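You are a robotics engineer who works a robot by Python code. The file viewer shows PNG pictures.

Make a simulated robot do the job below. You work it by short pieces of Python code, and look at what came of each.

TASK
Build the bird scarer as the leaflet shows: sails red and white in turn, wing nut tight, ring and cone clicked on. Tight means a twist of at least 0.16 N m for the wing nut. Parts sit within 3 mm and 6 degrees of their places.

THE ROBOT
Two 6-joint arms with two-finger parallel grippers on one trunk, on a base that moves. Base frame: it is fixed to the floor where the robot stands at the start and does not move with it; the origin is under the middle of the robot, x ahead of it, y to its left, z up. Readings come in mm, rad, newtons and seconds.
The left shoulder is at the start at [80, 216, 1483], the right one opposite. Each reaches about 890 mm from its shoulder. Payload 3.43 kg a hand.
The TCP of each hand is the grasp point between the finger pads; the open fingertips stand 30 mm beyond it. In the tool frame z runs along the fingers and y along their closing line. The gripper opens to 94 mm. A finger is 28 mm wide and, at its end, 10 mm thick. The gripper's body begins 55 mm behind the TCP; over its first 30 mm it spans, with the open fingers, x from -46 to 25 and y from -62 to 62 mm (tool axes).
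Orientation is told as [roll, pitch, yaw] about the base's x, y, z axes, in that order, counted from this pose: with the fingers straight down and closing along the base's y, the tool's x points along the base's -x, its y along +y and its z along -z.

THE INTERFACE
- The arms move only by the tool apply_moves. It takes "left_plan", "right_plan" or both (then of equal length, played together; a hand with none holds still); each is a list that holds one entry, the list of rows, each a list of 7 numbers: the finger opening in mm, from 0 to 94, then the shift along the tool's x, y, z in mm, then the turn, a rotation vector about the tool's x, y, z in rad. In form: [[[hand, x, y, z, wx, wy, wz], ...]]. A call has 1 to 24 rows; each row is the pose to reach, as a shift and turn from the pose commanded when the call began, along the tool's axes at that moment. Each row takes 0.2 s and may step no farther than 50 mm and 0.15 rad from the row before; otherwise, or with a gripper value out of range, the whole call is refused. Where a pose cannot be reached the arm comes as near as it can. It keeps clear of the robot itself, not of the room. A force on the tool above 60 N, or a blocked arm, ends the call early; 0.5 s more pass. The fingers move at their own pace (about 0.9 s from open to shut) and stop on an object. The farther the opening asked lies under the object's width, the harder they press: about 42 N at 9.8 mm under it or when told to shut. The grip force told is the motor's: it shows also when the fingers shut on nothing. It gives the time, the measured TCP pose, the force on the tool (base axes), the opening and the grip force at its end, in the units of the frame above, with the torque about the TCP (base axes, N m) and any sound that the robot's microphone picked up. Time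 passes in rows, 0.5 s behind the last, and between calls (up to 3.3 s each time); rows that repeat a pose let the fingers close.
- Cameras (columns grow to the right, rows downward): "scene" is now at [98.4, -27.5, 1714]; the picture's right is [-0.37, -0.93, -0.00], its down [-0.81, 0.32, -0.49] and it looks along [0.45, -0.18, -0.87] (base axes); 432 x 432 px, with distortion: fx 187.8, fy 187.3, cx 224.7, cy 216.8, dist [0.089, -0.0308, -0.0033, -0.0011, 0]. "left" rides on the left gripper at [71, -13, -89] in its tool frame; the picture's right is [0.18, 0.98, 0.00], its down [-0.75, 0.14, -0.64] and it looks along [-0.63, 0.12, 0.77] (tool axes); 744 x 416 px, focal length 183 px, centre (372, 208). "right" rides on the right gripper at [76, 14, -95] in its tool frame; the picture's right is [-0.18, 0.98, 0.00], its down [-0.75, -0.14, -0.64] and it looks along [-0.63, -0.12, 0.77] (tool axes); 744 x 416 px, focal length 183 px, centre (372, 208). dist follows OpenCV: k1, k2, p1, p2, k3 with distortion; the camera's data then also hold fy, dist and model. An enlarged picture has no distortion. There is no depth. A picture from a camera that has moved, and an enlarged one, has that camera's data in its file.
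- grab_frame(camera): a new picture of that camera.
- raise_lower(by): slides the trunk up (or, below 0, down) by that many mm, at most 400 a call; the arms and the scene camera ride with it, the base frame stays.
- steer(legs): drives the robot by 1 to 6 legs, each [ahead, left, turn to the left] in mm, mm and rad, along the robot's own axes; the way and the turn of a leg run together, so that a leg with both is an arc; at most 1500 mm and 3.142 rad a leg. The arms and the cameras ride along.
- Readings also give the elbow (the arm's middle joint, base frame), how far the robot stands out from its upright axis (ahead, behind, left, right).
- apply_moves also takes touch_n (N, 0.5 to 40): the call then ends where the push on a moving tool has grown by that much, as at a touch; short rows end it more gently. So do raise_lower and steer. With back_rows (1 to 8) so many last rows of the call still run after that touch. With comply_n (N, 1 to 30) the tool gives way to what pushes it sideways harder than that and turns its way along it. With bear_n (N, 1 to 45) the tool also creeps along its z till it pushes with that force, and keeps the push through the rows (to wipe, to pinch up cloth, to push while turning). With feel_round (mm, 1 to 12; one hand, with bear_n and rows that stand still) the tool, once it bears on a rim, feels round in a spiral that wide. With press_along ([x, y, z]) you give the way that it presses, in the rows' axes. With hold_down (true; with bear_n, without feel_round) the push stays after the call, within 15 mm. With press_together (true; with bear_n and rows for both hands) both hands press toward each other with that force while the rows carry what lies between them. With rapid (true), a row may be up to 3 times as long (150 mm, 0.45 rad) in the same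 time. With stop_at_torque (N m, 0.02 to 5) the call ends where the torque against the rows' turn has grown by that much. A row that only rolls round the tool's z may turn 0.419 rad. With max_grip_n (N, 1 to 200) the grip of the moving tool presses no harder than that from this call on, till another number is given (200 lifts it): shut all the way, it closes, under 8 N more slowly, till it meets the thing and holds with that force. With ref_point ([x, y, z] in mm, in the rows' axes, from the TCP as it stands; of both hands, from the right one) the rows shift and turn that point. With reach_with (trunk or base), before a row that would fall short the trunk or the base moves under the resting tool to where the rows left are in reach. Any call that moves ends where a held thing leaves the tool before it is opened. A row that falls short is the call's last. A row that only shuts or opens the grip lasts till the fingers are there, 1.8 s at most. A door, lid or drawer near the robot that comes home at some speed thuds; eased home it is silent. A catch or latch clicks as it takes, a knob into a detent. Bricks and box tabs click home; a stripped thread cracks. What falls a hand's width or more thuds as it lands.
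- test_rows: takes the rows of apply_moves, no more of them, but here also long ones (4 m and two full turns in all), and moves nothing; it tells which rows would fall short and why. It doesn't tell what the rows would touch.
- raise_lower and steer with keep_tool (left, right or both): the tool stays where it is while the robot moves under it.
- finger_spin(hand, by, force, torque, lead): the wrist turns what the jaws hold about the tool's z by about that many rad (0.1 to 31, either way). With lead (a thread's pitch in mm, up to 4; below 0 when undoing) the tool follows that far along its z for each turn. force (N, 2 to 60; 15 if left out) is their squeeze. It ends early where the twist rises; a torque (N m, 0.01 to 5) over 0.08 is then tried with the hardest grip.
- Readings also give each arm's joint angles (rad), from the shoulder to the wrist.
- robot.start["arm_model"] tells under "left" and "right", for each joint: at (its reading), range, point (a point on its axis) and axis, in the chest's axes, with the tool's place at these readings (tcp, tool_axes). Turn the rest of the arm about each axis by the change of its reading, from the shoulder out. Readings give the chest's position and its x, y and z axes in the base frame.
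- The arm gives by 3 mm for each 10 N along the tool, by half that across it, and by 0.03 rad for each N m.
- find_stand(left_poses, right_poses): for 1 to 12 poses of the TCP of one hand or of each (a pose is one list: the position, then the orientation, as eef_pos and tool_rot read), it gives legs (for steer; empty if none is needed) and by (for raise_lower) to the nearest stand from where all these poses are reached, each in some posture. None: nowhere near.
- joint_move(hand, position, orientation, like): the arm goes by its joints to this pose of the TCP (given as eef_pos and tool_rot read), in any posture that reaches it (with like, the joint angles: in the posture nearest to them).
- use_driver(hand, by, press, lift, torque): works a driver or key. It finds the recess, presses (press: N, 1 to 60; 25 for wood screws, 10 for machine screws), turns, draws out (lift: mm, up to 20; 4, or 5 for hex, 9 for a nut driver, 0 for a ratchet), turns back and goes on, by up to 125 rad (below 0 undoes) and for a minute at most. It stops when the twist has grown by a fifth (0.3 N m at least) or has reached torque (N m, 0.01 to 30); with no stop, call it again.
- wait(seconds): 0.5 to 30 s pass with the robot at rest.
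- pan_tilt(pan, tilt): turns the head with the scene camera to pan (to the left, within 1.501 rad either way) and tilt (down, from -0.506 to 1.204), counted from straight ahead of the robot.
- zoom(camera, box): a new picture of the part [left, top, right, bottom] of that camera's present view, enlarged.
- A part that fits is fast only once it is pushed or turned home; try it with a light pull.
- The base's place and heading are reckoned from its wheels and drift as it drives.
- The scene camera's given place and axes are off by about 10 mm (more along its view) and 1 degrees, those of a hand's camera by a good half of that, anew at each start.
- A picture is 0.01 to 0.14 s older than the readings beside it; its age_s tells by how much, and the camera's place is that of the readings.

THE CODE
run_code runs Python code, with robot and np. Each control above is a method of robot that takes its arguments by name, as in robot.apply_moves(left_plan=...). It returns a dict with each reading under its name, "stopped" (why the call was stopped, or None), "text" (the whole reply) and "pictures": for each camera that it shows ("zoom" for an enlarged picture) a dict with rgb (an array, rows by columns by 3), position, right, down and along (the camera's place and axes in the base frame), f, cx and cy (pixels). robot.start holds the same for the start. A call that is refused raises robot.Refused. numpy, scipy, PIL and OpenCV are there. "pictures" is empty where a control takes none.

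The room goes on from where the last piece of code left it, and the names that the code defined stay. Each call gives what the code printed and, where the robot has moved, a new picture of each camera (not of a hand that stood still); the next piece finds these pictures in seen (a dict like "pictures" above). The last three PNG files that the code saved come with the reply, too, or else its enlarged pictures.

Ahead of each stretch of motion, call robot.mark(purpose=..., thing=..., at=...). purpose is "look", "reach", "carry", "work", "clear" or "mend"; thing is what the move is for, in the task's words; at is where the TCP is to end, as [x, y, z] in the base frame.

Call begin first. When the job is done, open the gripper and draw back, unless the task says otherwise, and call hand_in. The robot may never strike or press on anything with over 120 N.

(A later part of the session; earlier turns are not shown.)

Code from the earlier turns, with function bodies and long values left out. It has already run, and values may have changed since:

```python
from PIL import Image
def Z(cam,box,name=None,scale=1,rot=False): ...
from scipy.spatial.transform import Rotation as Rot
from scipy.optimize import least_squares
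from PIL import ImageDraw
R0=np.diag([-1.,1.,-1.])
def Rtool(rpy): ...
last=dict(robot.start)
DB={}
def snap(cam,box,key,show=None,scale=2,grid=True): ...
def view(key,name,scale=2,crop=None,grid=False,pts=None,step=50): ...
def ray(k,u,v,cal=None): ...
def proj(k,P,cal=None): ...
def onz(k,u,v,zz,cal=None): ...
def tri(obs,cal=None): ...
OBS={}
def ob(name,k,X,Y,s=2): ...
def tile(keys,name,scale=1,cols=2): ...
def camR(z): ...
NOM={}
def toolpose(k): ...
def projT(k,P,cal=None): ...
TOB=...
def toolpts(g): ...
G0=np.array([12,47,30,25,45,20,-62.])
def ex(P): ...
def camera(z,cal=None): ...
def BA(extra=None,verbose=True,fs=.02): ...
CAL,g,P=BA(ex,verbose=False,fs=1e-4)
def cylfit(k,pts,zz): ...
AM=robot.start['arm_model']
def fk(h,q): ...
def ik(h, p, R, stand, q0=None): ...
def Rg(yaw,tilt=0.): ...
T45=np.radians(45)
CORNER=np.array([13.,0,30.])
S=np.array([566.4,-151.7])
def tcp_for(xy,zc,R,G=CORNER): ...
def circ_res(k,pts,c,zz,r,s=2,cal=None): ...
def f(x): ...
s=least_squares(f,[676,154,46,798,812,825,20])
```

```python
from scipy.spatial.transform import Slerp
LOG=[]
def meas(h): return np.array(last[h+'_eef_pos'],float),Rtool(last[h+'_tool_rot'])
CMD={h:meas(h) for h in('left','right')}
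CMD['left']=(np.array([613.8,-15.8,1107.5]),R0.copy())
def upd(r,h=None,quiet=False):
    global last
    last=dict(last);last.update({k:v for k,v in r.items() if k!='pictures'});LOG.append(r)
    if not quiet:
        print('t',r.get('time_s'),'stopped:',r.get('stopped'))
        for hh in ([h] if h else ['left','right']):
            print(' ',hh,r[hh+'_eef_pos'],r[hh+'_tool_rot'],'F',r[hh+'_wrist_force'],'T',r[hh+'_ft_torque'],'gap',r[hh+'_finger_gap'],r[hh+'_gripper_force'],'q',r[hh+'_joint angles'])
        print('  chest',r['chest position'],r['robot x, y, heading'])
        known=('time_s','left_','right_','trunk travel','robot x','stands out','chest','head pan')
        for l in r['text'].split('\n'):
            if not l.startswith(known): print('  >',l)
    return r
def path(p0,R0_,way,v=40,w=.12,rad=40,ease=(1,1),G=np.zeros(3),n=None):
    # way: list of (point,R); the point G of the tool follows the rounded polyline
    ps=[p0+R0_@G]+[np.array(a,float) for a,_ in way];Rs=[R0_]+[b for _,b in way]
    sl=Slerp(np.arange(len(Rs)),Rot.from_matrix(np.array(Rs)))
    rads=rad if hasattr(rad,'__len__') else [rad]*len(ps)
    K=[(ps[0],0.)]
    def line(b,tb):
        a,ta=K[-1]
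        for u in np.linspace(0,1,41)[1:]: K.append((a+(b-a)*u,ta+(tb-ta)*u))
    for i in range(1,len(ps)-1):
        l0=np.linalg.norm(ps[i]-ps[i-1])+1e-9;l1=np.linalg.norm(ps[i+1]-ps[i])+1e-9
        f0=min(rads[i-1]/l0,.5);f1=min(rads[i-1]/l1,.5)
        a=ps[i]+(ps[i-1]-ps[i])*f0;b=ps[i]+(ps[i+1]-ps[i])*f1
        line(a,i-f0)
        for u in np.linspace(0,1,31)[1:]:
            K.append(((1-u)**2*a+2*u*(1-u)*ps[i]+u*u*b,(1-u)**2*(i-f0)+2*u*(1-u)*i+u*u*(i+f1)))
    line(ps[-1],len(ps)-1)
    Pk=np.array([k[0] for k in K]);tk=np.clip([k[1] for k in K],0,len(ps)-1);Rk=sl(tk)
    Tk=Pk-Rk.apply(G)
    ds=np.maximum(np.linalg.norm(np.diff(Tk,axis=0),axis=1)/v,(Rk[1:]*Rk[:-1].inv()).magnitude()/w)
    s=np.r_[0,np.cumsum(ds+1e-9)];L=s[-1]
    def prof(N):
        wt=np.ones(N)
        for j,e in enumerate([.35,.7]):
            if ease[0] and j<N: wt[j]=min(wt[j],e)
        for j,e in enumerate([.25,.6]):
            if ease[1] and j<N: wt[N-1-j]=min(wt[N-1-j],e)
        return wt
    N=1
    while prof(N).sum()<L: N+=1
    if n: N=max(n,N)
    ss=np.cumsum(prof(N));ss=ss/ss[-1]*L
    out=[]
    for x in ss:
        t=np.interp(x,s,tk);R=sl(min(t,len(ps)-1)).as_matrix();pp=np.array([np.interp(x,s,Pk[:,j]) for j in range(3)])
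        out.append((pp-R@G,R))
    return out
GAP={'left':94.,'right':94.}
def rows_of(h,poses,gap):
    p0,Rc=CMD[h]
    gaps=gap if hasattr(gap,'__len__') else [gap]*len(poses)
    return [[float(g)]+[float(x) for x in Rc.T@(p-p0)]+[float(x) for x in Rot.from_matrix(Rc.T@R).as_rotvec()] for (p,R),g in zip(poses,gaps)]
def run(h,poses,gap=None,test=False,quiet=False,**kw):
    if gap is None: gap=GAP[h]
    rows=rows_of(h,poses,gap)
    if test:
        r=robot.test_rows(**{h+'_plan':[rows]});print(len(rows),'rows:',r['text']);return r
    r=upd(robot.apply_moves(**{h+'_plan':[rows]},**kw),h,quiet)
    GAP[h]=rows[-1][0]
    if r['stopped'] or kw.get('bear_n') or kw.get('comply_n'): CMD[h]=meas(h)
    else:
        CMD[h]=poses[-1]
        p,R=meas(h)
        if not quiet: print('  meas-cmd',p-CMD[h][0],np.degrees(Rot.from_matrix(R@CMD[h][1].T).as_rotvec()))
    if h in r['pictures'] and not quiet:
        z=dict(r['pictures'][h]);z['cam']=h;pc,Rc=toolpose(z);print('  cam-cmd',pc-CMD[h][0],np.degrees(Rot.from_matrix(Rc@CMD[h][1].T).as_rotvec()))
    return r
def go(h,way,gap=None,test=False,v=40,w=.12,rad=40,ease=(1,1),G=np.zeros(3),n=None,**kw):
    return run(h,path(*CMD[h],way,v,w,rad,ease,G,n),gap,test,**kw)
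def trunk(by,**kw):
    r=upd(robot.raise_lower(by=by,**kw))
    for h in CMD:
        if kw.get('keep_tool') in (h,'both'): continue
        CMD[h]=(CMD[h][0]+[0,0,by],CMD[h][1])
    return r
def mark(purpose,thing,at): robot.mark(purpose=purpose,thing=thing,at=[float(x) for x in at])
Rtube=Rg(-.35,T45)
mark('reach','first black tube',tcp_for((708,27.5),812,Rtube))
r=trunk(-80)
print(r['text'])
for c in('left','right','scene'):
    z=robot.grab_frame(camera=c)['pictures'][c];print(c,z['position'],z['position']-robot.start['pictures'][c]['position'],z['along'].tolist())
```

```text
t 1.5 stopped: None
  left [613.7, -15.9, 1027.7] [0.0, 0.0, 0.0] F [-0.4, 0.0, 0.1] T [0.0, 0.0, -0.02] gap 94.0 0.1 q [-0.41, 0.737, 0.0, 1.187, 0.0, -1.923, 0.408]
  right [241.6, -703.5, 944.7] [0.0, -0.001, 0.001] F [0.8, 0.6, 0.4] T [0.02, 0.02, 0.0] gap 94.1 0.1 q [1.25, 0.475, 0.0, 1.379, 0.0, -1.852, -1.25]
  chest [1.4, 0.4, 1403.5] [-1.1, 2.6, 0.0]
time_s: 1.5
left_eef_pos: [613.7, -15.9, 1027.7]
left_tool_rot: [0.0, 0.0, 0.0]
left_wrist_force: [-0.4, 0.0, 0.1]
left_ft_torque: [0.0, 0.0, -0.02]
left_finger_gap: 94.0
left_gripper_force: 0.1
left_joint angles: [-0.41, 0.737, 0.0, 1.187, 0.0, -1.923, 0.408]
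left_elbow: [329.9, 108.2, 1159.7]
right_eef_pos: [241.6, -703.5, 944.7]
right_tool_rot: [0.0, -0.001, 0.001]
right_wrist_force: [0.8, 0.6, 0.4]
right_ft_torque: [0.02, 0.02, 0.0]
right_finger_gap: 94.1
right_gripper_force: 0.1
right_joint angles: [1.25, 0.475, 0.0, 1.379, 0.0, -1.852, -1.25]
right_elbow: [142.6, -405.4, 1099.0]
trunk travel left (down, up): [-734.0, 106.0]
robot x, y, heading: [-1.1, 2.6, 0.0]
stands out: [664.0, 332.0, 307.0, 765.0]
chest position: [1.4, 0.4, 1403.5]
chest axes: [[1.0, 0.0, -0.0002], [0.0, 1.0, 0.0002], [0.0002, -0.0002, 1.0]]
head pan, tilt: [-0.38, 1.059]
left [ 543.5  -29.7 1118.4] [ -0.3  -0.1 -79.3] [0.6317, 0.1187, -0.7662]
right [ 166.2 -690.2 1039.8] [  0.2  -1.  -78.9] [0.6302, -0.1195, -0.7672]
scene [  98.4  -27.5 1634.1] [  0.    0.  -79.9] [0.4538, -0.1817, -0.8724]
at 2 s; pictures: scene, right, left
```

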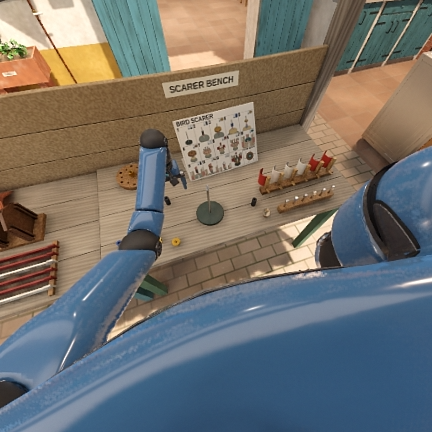

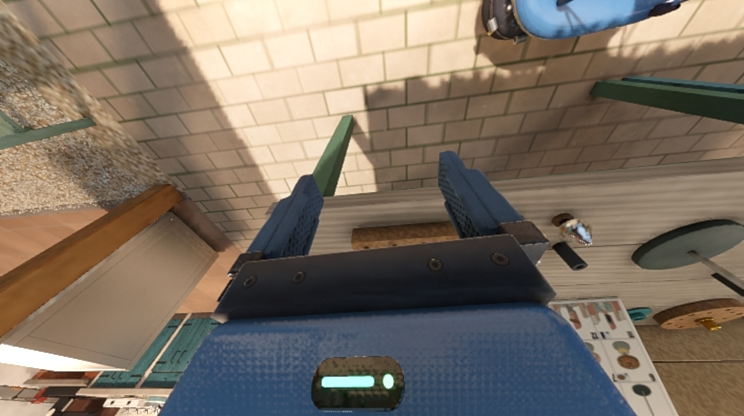

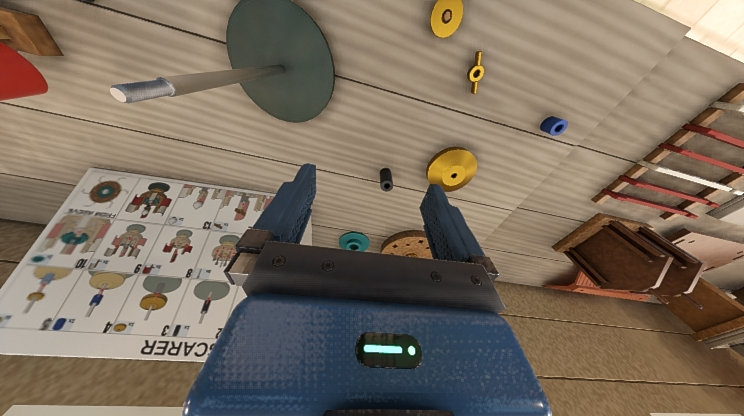

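```python
from scipy.ndimage import map_coordinates,gaussian_filter
# mounts in the tool frame; per-rest poses
MOUNT={h:(NOM[h][0]+NOM[h][1]@CAL[h][:3],NOM[h][1]@Rot.from_rotvec(CAL[h][3:6]).as_matrix()) for h in NOM}
SC=CAL['scene'][:6].copy()
print(MOUNT['left'][0],MOUNT['right'][0])
POSE={};POSE0={}
def regpose(z,t):
    h=z['cam'];z['pid']=(h,t)
    if h=='scene' or z['pid'] in POSE: return
    pc,Rc=toolpose(z);R=Rtool(z['tr'])
    pc=np.array(z['position'])-R@NOM[h][0]
    POSE0[z['pid']]=POSE[z['pid']]=((pc+z['tp'])/2,R)
for k,z in DB.items(): regpose(z,0.0)
def snap(cam,box,key,show=None,scale=2):
    z=dict(robot.zoom(camera=cam,box=[int(round(b)) for b in box])['pictures']['zoom']); z['cam']=cam
    if cam!='scene':
        z['tp']=np.array(last[cam+'_eef_pos'],float); z['tr']=np.array(last[cam+'_tool_rot'],float)
    regpose(z,last['time_s']);DB[key]=z
    if show: view(key,show,scale=scale)
    return z
def camera(z,cal=None):
    if isinstance(z,str): z=DB[z]
    M,sc,PO=cal or (MOUNT,SC,POSE)
    if z['cam']=='scene':
        if '_R' not in z: z['_R']=camR(z)
        R=z['_R'];return np.array(z['position'])+R@sc[:3],R@Rot.from_rotvec(sc[3:]).as_matrix(),z
    p,R=PO[z['pid']];t,Rm=M[z['cam']]
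    return p+R@t,R@Rm,z
def projT(k,P,cal=None):
    z=DB[k];p,R=(cal[2] if cal else POSE)[z['pid']];return proj(k,p+np.asarray(P,float)@R.T,cal)
def full(cam):
    z=dict(robot.grab_frame(camera=cam)['pictures'][cam]);z['cam']=cam
    if cam!='scene': z['tp']=np.array(last[cam+'_eef_pos'],float); z['tr']=np.array(last[cam+'_tool_rot'],float)
    regpose(z,last['time_s']);DB['_'+cam]=z;return z
def fullpx(cam,Pw):
    z=DB['_'+cam];u=proj(z,Pw)
    if cam=='scene':
        x=(u[0]-z['cx'])/z['f'];y=(u[1]-z['cy'])/z['f'];r2=x*x+y*y;k1,k2,p1,p2,_=z['dist'];d=1+k1*r2+k2*r2*r2
        u=np.array([(x*d+2*p1*x*y+p2*(r2+2*x*x))*z['f']+z['cx'],(y*d+p1*(r2+2*y*y)+2*p2*x*y)*z['fy']+z['cy']])
    return u
def look(cam,Pw,key,mag=6,show=None,scale=2):
    if '_'+cam not in DB or DB['_'+cam]['pid'][1]!=last['time_s']: full(cam)
    u=fullpx(cam,Pw);H,W=DB['_'+cam]['rgb'].shape[:2];w=W/mag;hh=H/mag
    if not(0<u[0]<W and 0<u[1]<H): print(key,'out of view',u);return None
    x0=min(max(u[0]-w/2,0),W-w);y0=min(max(u[1]-hh/2,0),H-hh)
    return snap(cam,[x0,y0,x0+w,y0+hh],key,show,scale)
def circ(c,r,n=72,ax=None):
    a=np.linspace(0,2*np.pi,n,endpoint=False)
    return np.array(c)+r*np.c_[np.cos(a),np.sin(a),0*a]
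def edges(k,uv,nrm,rng=6,sig=1.):
    z=DB[k]
    im=gaussian_filter(z['rgb'].astype(float),(sig,sig,0));ts=np.arange(-rng,rng+.01,.25)
    X=uv[:,None,0]+nrm[:,None,0]*ts-.5;Y=uv[:,None,1]+nrm[:,None,1]*ts-.5
    V=np.stack([map_coordinates(im[...,c],[Y,X],order=1,mode='nearest') for c in range(3)],-1)
    Gd=np.linalg.norm(V[:,4:]-V[:,:-4],axis=-1);j=Gd.argmax(1);st=Gd.max(1)
    tt=[]
    for i in range(len(j)):
        a=max(j[i]-4,0);b=min(j[i]+5,Gd.shape[1]);wt=np.clip(Gd[i,a:b]-.7*st[i],0,None)+1e-9;tt.append((ts[2:-2][a:b]*wt).sum()/wt.sum())
    ok=(j>0)&(j<Gd.shape[1]-1)&(uv[:,0]>rng)&(uv[:,0]<im.shape[1]-rng)&(uv[:,1]>rng)&(uv[:,1]<im.shape[0]-rng)
    return uv+nrm*np.array(tt)[:,None],st*ok
def fitcirc(k,c,r,rngs=(8,4,2),arc=None,fixr=False,thr=2):
    c=np.array(c,float);n=72;sel=np.ones(n,bool)
    if arc is not None: sel=((np.arange(n)*5-arc[0])%360)<=((arc[1]-arc[0])%360)
    for rng in rngs:
        uv=proj(k,circ(c,r,n));t=np.roll(uv,-1,0)-np.roll(uv,1,0);t/=np.linalg.norm(t,axis=1)[:,None];nr=np.c_[t[:,1],-t[:,0]]
        e,st=edges(k,uv,nr,rng);ok=(st>thr)&sel
        if ok.sum()<6: print('few edges',k);return c,r,99
        r0=r
        f=lambda x:((proj(k,circ([x[0],x[1],c[2]],r0 if fixr else x[2],n))-e)*nr).sum(1)[ok]
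        s=least_squares(f,[c[0],c[1],r],loss='cauchy',f_scale=max(rng/6,.4));c=np.r_[s.x[:2],c[2]];r=r0 if fixr else s.x[2]
    return c,r,np.median(abs(s.fun))
def sheet(items,name,size=110,scale=3,cols=4):
    # items: (key,centre point,[polylines 3D],label)
    T=[]
    for it in items:
        k,Pw,curves,lab=it[:4];sz=it[4] if len(it)>4 else size;sc=size*scale/sz
        u=proj(k,Pw);x0,y0=int(u[0]-sz/2),int(u[1]-sz/2)
        im=Image.fromarray(DB[k]['rgb']).crop((x0,y0,x0+sz,y0+sz)).resize((size*scale,size*scale),Image.BICUBIC);d=ImageDraw.Draw(im)
        for cv in curves:
            for p in np.atleast_2d(proj(k,cv)):
                X=(p[0]-x0)*sc-.5;Y=(p[1]-y0)*sc-.5;d.rectangle([X-.5,Y-.5,X+.5,Y+.5],fill=(255,0,255))
        d.text((3,3),'%s (%d,%d) x%.2f'%(lab,x0,y0,sc),fill=(255,255,0));T.append(np.array(im))
    while len(T)%cols and len(T)>cols: T.append(np.zeros_like(T[0]))
    Image.fromarray(np.vstack([np.hstack(T[i:i+cols]) for i in range(0,len(T),cols)])).save(name)
P['bluetop']=np.array([564,279,821.]);P['belltop']=np.array([675.5,153.2,822.5])
RAD={'shafttop':3.,'tubeLtop':12.,'washer':19.,'nut':10.,'bluetop':12.,'belltop':22.,'ringtop':21.,'tubeRtop':12.,'shaftfoot':64.}
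items=[]
for cam,ns in(('left',['shafttop','shaftfoot','tubeLtop','washer','nut','bluetop','belltop']),('scene',['shafttop','shaftfoot','tubeLtop','washer','tubeRtop']),('right',['tubeRtop'])):
    for n in ns:
        k='%s1_%s'%(cam[0],n)
        if look(cam,P[n],k,mag=3 if(cam,n)==('left','shaftfoot') else 6) is None: continue
        c=circ(P[n],RAD[n]);sz=int(np.ptp(proj(k,c),axis=0).max()*1.3+40)
        items.append((k,P[n],[c,P[n]],k,sz))
sheet(items,'a.png')
```

```text
[  85.56  -16.01 -100.31] [ 72.85  12.51 -92.27]
at 2 s; pictures: a.png
```

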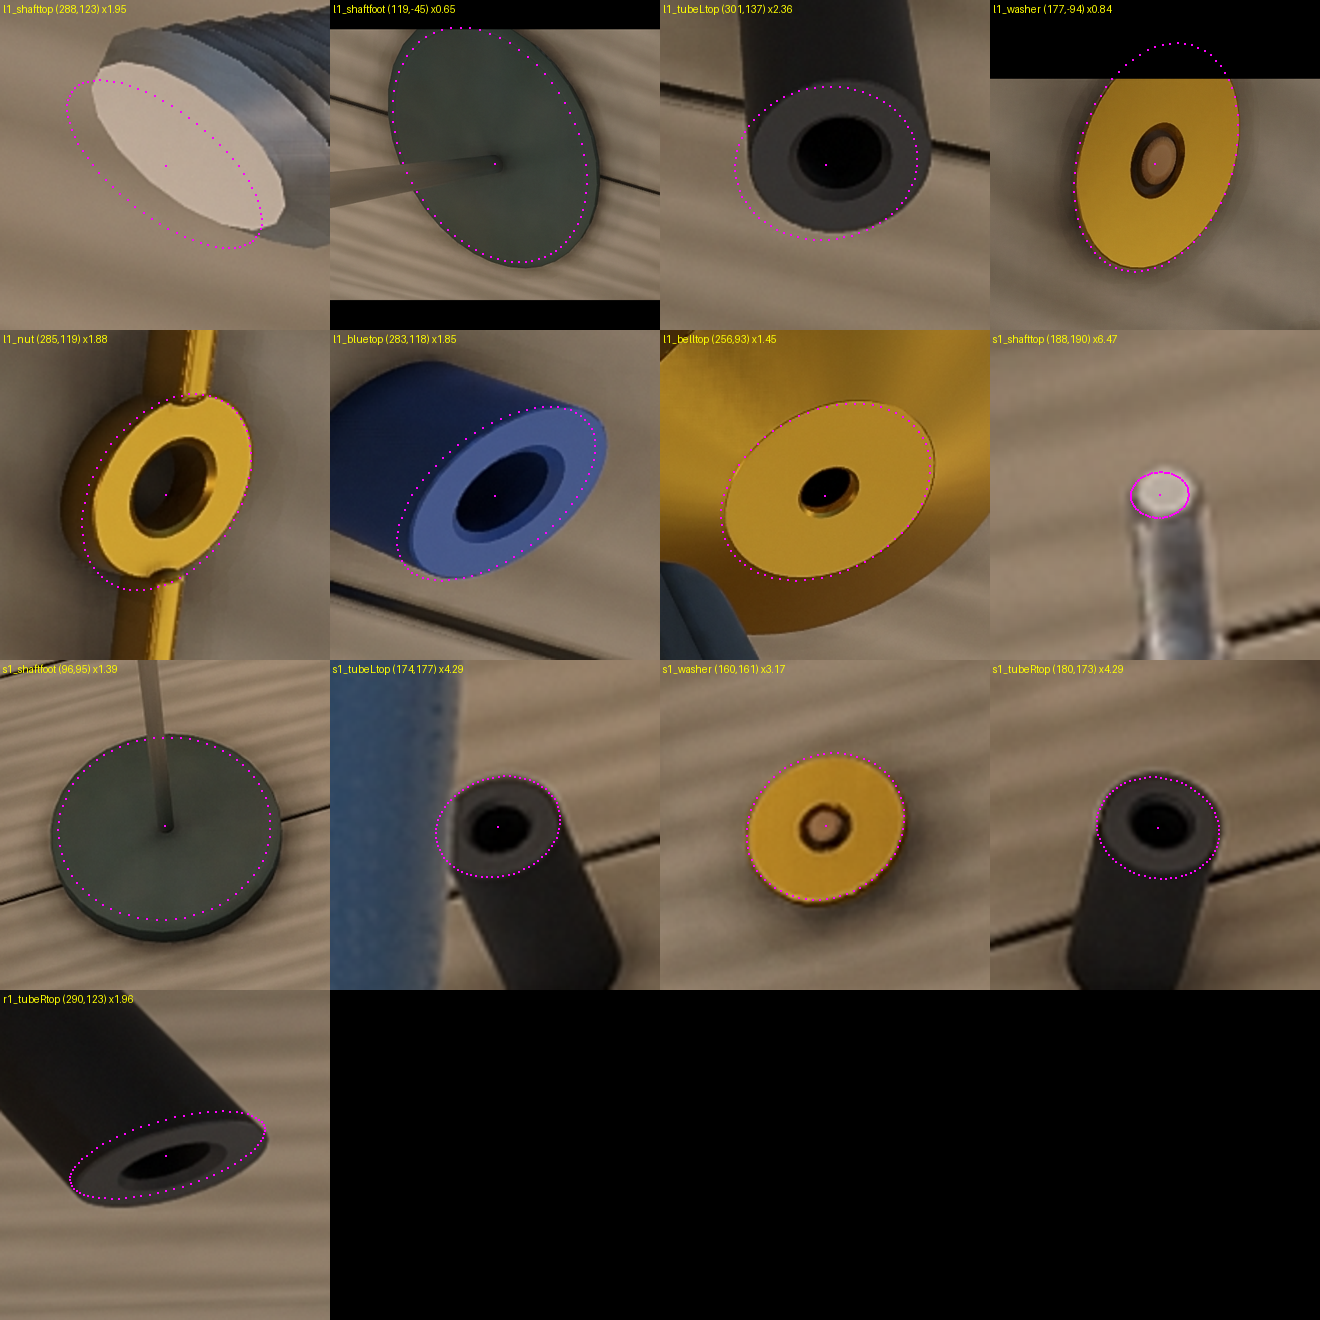

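```python
def addc(n,k,r=None,c=None,**kw):
    c,r,e=fitcirc(k,P[n] if c is None else c,r or RAD[n],**kw);u=proj(k,c)
    OBS[n]=[o for o in OBS.get(n,[]) if o[0]!=k]+[(k,u[0],u[1])];print(n,k,c,round(r,2),round(e,2))
    cc=circ(c,r);return (k,c,[cc,c],k,int(np.ptp(proj(k,cc),axis=0).max()*1.3+30))
items=[addc('shafttop','l1_shafttop',rngs=(18,8,3)),addc('tubeLtop','l1_tubeLtop'),addc('washer','l1_washer'),addc('nut','l1_nut',r=9.5),addc('bluetop','l1_bluetop'),addc('belltop','l1_belltop'),
 addc('washer','s1_washer',rngs=(3,2)),addc('tubeRtop','s1_tubeRtop',rngs=(3,2)),addc('tubeRtop','r1_tubeRtop'),addc('belltop','l0bell'),addc('bluetop','l0a',rngs=(4,2))]
def obs_sheet(n,k,X,Y,x0,y0,sc): OBS[n]=[o for o in OBS.get(n,[]) if o[0]!=k]+[(k,x0+(X%330)/sc,y0+(Y%330)/sc)]
obs_sheet('shafttop','s1_shafttop',1165,494,188,190,6.47);obs_sheet('tubeLtop','s1_tubeLtop',500,826,174,177,4.29)
sheet(items,'a.png')
FIXED={}
def BA(extra=None,verbose=1,sp=.6,sr=.0008):
    global MOUNT,SC,G0
    names=list(OBS);P0=np.array([P[n] if n in P else tri(OBS[n])[0] for n in names])
    pids=sorted({DB[k]['pid'] for n in names for k,_,_ in OBS[n] if DB[k]['cam']!='scene'})
    def unpack(x):
        M={h:(NOM[h][0]+NOM[h][1]@x[6+6*i:9+6*i],NOM[h][1]@Rot.from_rotvec(x[9+6*i:12+6*i]).as_matrix()) for i,h in enumerate(('left','right'))}
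        d=x[25:25+6*len(pids)].reshape(-1,6);PO=dict(POSE0);Rs=Rot.from_rotvec(d[:,3:]).as_matrix()
        for i,q in enumerate(pids): PO[q]=(POSE0[q][0]+d[i,:3],Rs[i]@POSE0[q][1])
        return (M,x[:6],PO),x[18:25],d,dict(zip(names,x[25+6*len(pids):].reshape(-1,3)))
    def res(x):
        cal,g,d,Q=unpack(x);r=[]
        r+=list(x[:18]/np.r_[6,6,14,.012,.012,.012,[3.5,3.5,12,.007,.007,.007]*2])
        r+=[(g[1]-47)/.5,(g[2]-30)/.7];r+=list((d/([sp]*3+[sr]*3)).ravel())
        T=toolpts(g)
        for n,sg,k,u,v in TOB: r+=list((projT(k,T[n]*[1,sg,1],cal)-[u,v])/(1.5 if n[0]=='t' else .7))
        for n in names:
            for k,u,v in OBS[n]: r+=list((proj(k,Q[n],cal)-[u,v])/1.0)
            if len(OBS[n])<2: r.append((Q[n][2]-P[n][2])/2)
        if extra: r+=extra(Q)
        return np.array(r)
    m0=[np.r_[NOM[h][1].T@(MOUNT[h][0]-NOM[h][0]),Rot.from_matrix(NOM[h][1].T@MOUNT[h][1]).as_rotvec()] for h in('left','right')]
    x0=np.r_[SC,m0[0],m0[1],G0,np.zeros(6*len(pids)),P0.ravel()]
    s=least_squares(res,x0,x_scale='jac',max_nfev=12)
    cal,g,d,Q=unpack(s.x);sd=np.sqrt(np.diag(np.linalg.pinv(s.jac.T@s.jac)))
    MOUNT,SC,G0=cal[0],cal[1],g;POSE.update(cal[2]);P.update(Q);o=25+6*len(pids)
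    print('cost',round(s.cost,1),len(s.fun)-len(s.x))
    if verbose:
        for i,c in enumerate(('scene','left','right')): print(c,s.x[6*i:6*i+3],np.degrees(s.x[6*i+3:6*i+6]),'sd',sd[6*i:6*i+3],np.degrees(sd[6*i+3:6*i+6]))
        print('g',g,MOUNT['left'][0],MOUNT['right'][0])
        for i,q in enumerate(pids): print(q,d[i,:3],np.degrees(d[i,3:]))
        for i,n in enumerate(names): print(n,P[n],sd[o+3*i:o+3+3*i],np.array([np.linalg.norm(proj(k,P[n])-[u,v]) for k,u,v in OBS[n]]).round(1))
BA(ex)
pre=np.r_[P['tubeLtop'][:2],812]+np.r_[-25*np.cos(-.35),-25*np.sin(-.35),55]
go('left',[(pre,Rtube)],gap=60,G=CORNER,test=True);
```

```text
shafttop l1_shafttop [ 565.3  -150.27 1025.8 ] 2.96 0.16
tubeLtop l1_tubeLtop [706.46  28.53 844.61] 11.94 0.17
washer l1_washer [477.56  50.08 812.45] 18.58 0.1
nut l1_nut [522.   117.62 808.47] 9.2 0.07
bluetop l1_bluetop [563.42 280.57 821.  ] 11.82 0.22
belltop l1_belltop [674.61 153.59 822.5 ] 21.77 0.13
washer s1_washer [477.65  50.   812.45] 18.7 0.09
tubeRtop s1_tubeRtop [ 529.95 -380.27  846.06] 11.87 0.1
tubeRtop r1_tubeRtop [ 531.74 -377.38  846.06] 12.0 0.14
belltop l0bell [674.65 153.22 822.5 ] 21.72 0.12
bluetop l0a [563.74 280.22 821.  ] 11.85 0.11
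cost 16.3 71
scene [-2.94  7.33 -2.41] [-0.06  1.08  0.6 ] sd [2.75 2.88 2.71] [0.18 0.15 0.08]
left [ -0.15  -4.02 -18.59] [-0.04 -0.13  0.21] sd [0.33 0.58 1.7 ] [0.13 0.12 0.07]
right [-1.08  0.99  3.86] [-0.13 -0.75 -0.38] sd [0.24 0.58 1.56] [0.14 0.09 0.05]
g [ 13.28  46.97  29.92  23.94  38.59  21.18 -62.5 ] [  85.72  -15.9  -100.69] [ 73.02  12.35 -92.67]
('left', 0.0) [-0.19  0.05  0.12] [ 0.01 -0.   -0.01]
('left', 1.5) [ 0.04 -0.07 -0.08] [-0.    0.   -0.01]
('right', 0.0) [ 0.34 -0.04  0.27] [ 0.   -0.01  0.  ]
('right', 1.5) [-0.15  0.   -0.27] [-0.01  0.01  0.  ]
shafttop [ 565.15 -150.6  1025.92] [1.05 0.74 1.72] [0.3 0.3 0.  0.3]
shaftfoot [ 564.93 -150.58  815.43] [1.12 0.66 2.1 ] [0.4 0.6 0.8]
tubeLtop [705.76  27.89 845.87] [1.56 0.88 2.52] [0.4 0.9 1.4 0.5 0.1]
washer [477.13  50.49 810.86] [1.13 0.77 2.38] [0.4 0.4 0.2 0.4]
nut [521.89 117.99 807.51] [1.15 1.2  2.72] [0.2 0.4 0.1]
tubeRtop [ 528.62 -378.57  847.09] [1.31 0.87 1.89] [0.5 1.2 0.7 0.2]
conetip [ 448.68 -408.69  854.55] [1.34 0.99 1.91] [0.3 0.2]
pin5 [ 428.34 -753.6   881.91] [1.93 0.81 2.18] [0.3 0.1]
pin4 [ 431.3  -703.95  881.9 ] [1.94 0.69 2.2 ] [0.3 0.1]
pin3 [ 434.27 -653.7   881.91] [1.89 0.69 2.18] [0.3 0.1]
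pin2 [ 437.22 -603.77  881.93] [1.84 0.79 2.16] [0.3 0.1]
prackc [ 409.78 -777.23  832.13] [2.49 1.18 3.22] [0.4 0.2]
hubtop [937.33 154.44 847.07] [3.42 2.55 3.29] [0.8 0.5]
ringtop [931.02  -7.95 815.91] [2.69 1.48 3.  ] [0.2 0.2]
leafc [ 794.87 -123.77  803.13] [1.98 1.18 2.65] [0.4 0.3]
bluetop [563.49 280.17 821.32] [1.33 4.72 5.13] [0.1 0.2]
belltop [674.09 152.71 823.67] [2.31 2.68 4.98] [0. 0.]
10 rows: every row is in reach
at 2 s; pictures: scene, a.png
```

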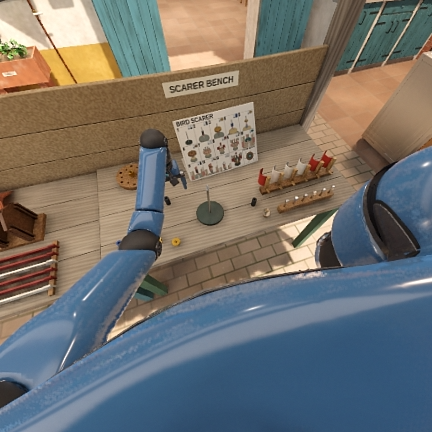

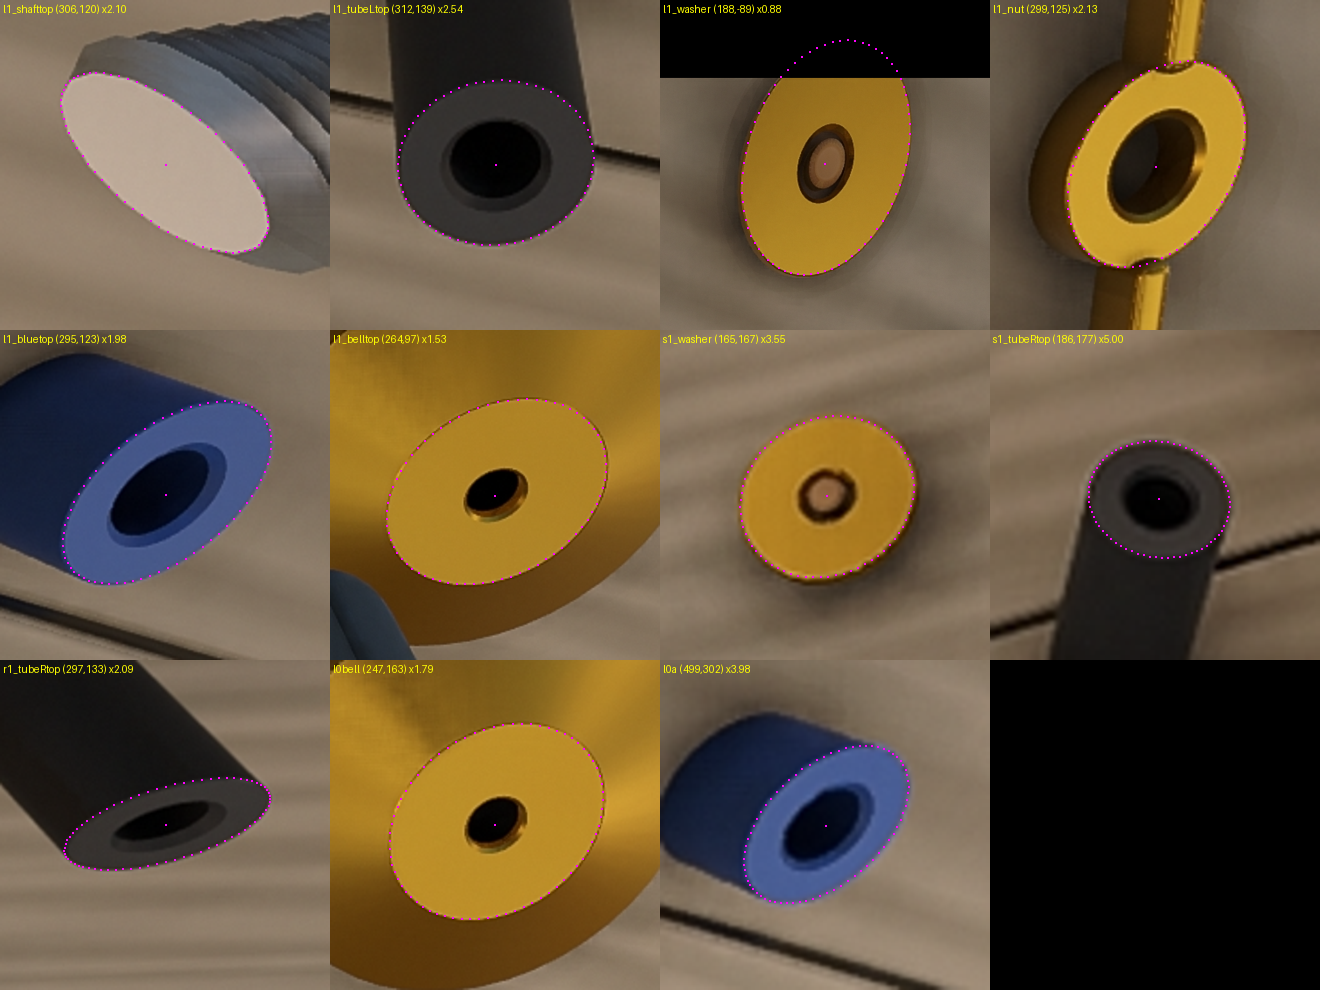

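```python
pre=np.r_[P['tubeLtop'][:2],812]+np.r_[-12*np.cos(-.35),-12*np.sin(-.35),55]
go('left',[(pre,Rtube)],gap=50,G=CORNER);
```

```text
t 3.9 stopped: None
  left [682.0, 37.2, 896.7] [0.002, -0.786, -0.35] F [0.1, -0.2, 0.0] T [0.02, 0.02, 0.02] gap 49.9 0.2 q [-0.274, 0.37, 0.0, 1.204, 0.073, -0.792, -0.106]
  chest [1.3, 0.5, 1403.5] [-1.1, 2.6, 0.0]
  > left joints allow a turn about the tool's z of: [2.793, -3.142]
  meas-cmd [-1.2   1.07 -0.71] [ 0.06 -0.06  0.08]
at 4 s; pictures: scene, left
```

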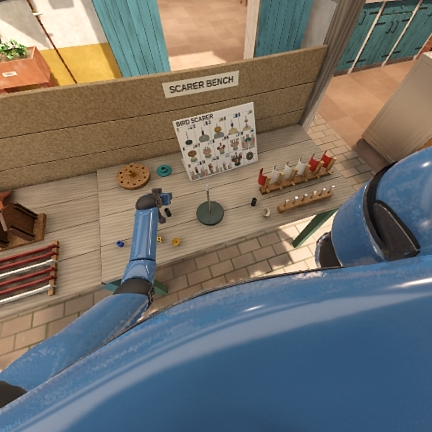

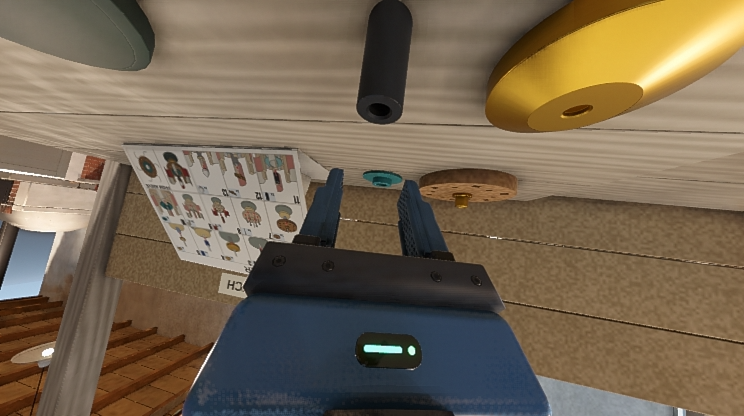

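```python
RAD.update(hubtop=11.,nut=9.3,washer=18.6,belltop=21.8,bluetop=11.85,tubeLtop=11.9)
items=[]
for cam,ns in(('left',['tubeLtop','belltop','ringtop','hubtop','leafc']),('scene',['nut','bluetop','ringtop','hubtop','leafc','tubeLtop'])):
    for n in ns:
        k='%s2_%s'%(cam[0],n)
        if look(cam,P[n],k,mag=5 if(cam,n)==('left','belltop') else 6) is None: continue
        c=circ(P[n],RAD.get(n,1));sz=int(np.ptp(proj(k,c),axis=0).max()*1.3+40)
        items.append((k,P[n],[c,P[n]],k,sz))
sheet(items,'a.png')
snap('left',[300,0,480,135],'l2tube','b.png')
snap('left',[480,0,744,140],'l2bell','c.png')
```

```text
at 4 s; pictures: a.png, b.png, c.png
```

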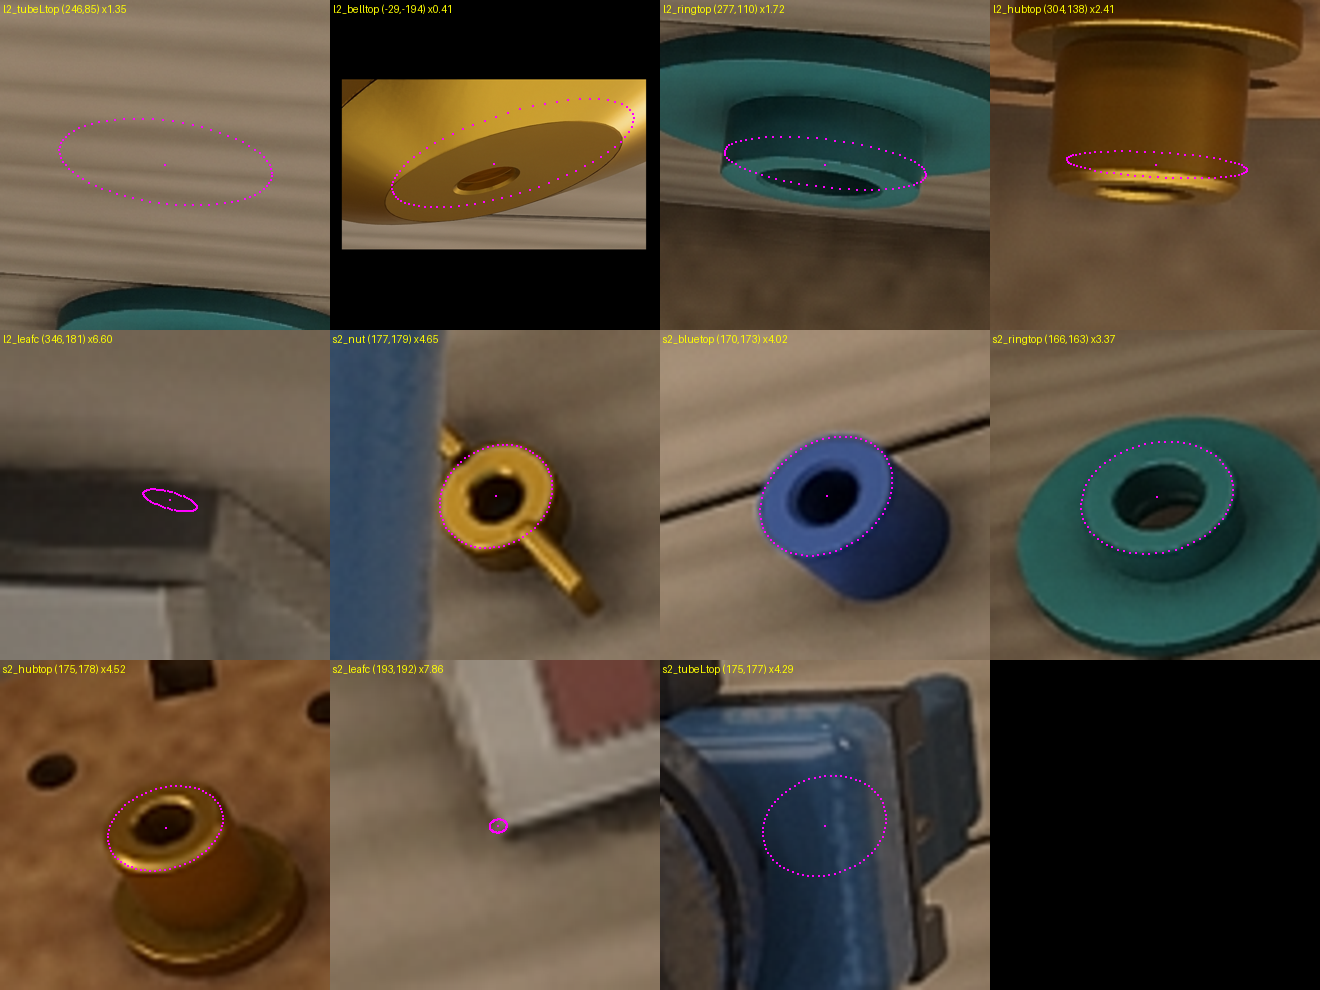

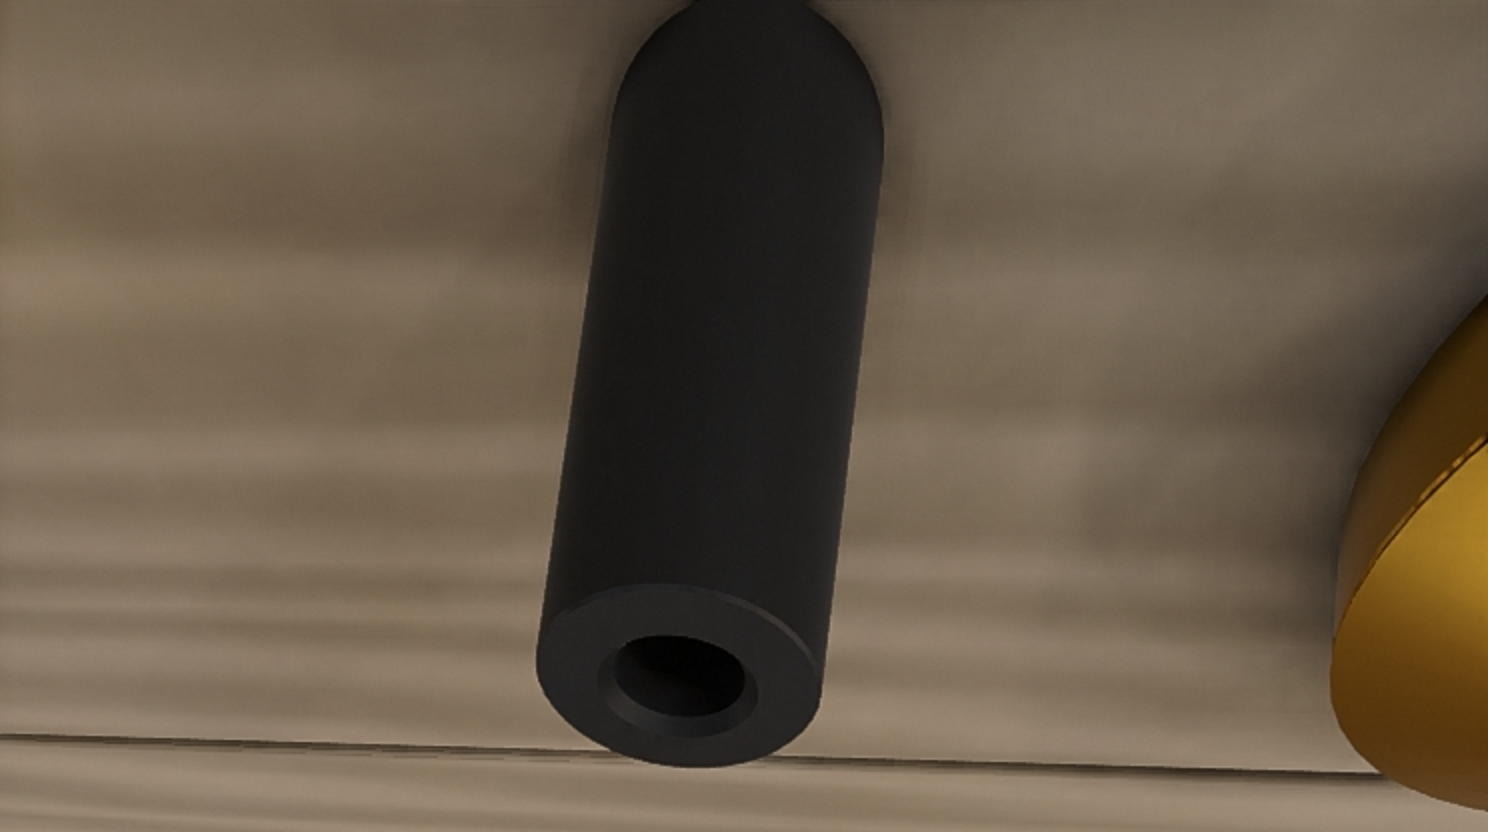

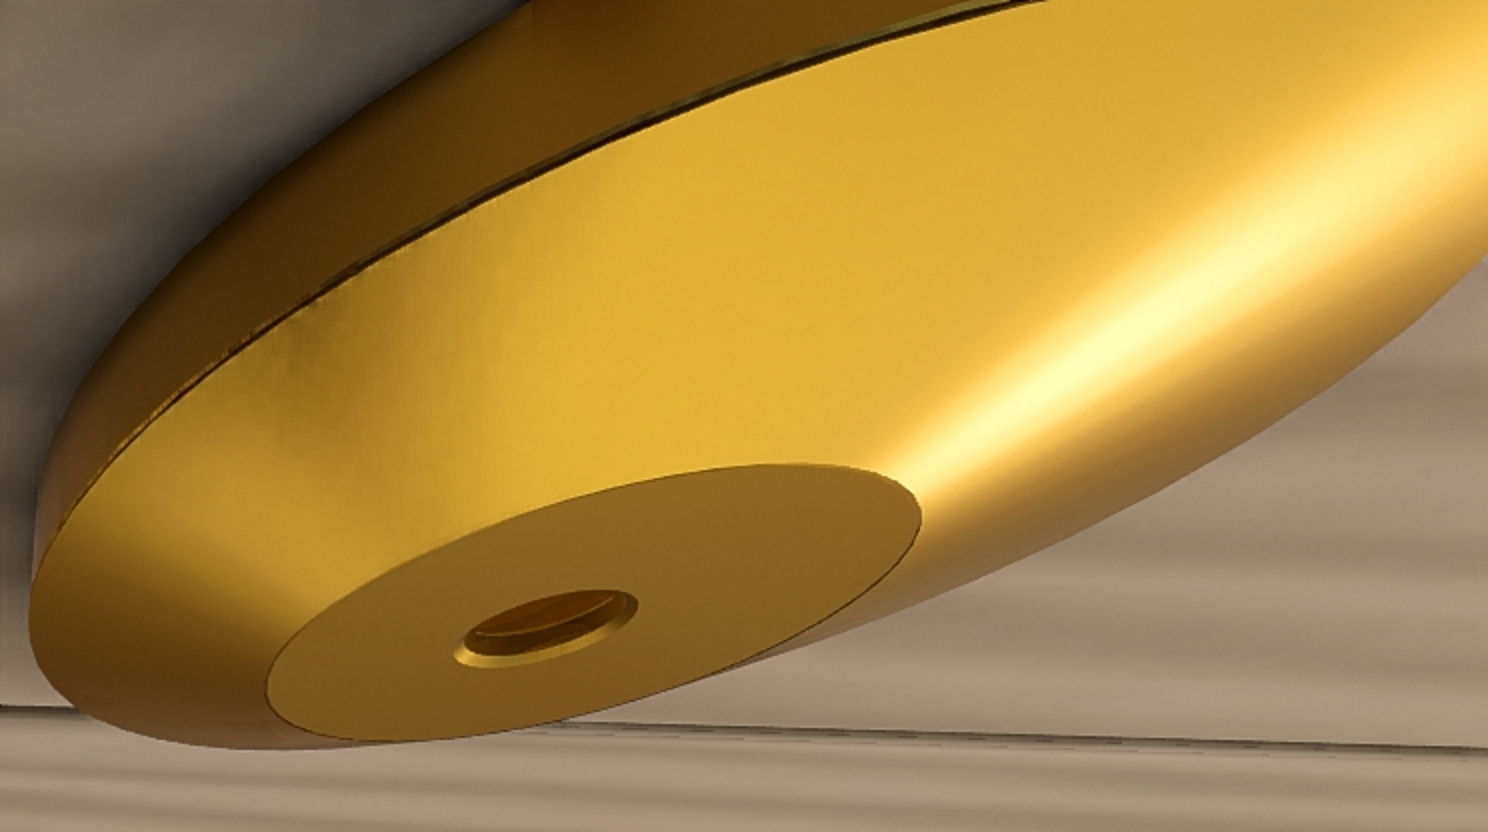

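```python
print(camera('l2tube')[0],DB['l2tube']['position'],DB['l2tube']['f'],DB['l2tube']['cx'],DB['l2tube']['cy'])
for zz in (846,830,820,810): print(zz,onz('l2tube',681/2,686/2,zz),cylfit('l2tube',[(537,660),(670,583),(822,690),(690,768)],zz))
snap('scene',[130,165,202,237],'s2a','a.png')
snap('right',[620,240,744,340],'r2a','b.png')
print(LOG[-1]['text'])
```

```text
[552.67  66.11 908.51] [571.2  61.3 912. ] 563.9 316.5 640.9
846 [644.52  41.87 846.  ] (array([644.68,  41.62]), np.float64(25.605291039077425))
830 [668.03  35.67 830.  ] (array([668.23,  35.35]), np.float64(32.15927787483918))
820 [682.73  31.79 820.  ] (array([682.95,  31.43]), np.float64(36.25551964721474))
810 [697.42  27.92 810.  ] (array([697.67,  27.52]), np.float64(40.351761419548865))
time_s: 3.9
left_eef_pos: [682.0, 37.2, 896.7]
left_tool_rot: [0.002, -0.786, -0.35]
left_wrist_force: [0.1, -0.2, 0.0]
left_ft_torque: [0.02, 0.02, 0.02]
left_finger_gap: 49.9
left_gripper_force: 0.2
left_joint angles: [-0.274, 0.37, 0.0, 1.204, 0.073, -0.792, -0.106]
left_elbow: [239.6, 171.0, 1079.1]
right_eef_pos: [241.4, -703.3, 944.2]
right_tool_rot: [0.0, -0.001, 0.001]
right_wrist_force: [-0.6, -1.4, 1.1]
right_ft_torque: [0.03, 0.03, 0.03]
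right_finger_gap: 94.1
right_gripper_force: 0.0
right_joint angles: [1.25, 0.473, 0.0, 1.377, 0.0, -1.85, -1.25]
right_elbow: [142.6, -405.4, 1099.0]
left joints allow a turn about the tool's z of: [2.793, -3.142]
trunk travel left (down, up): [-734.0, 106.0]
robot x, y, heading: [-1.1, 2.6, 0.0]
stands out: [722.0, 332.0, 304.0, 765.0]
chest position: [1.3, 0.5, 1403.5]
chest axes: [[1.0, 0.0, -0.0001], [0.0, 1.0, 0.0002], [0.0001, -0.0002, 1.0]]
head pan, tilt: [-0.38, 1.059]
at 4 s; pictures: a.png, b.png
```

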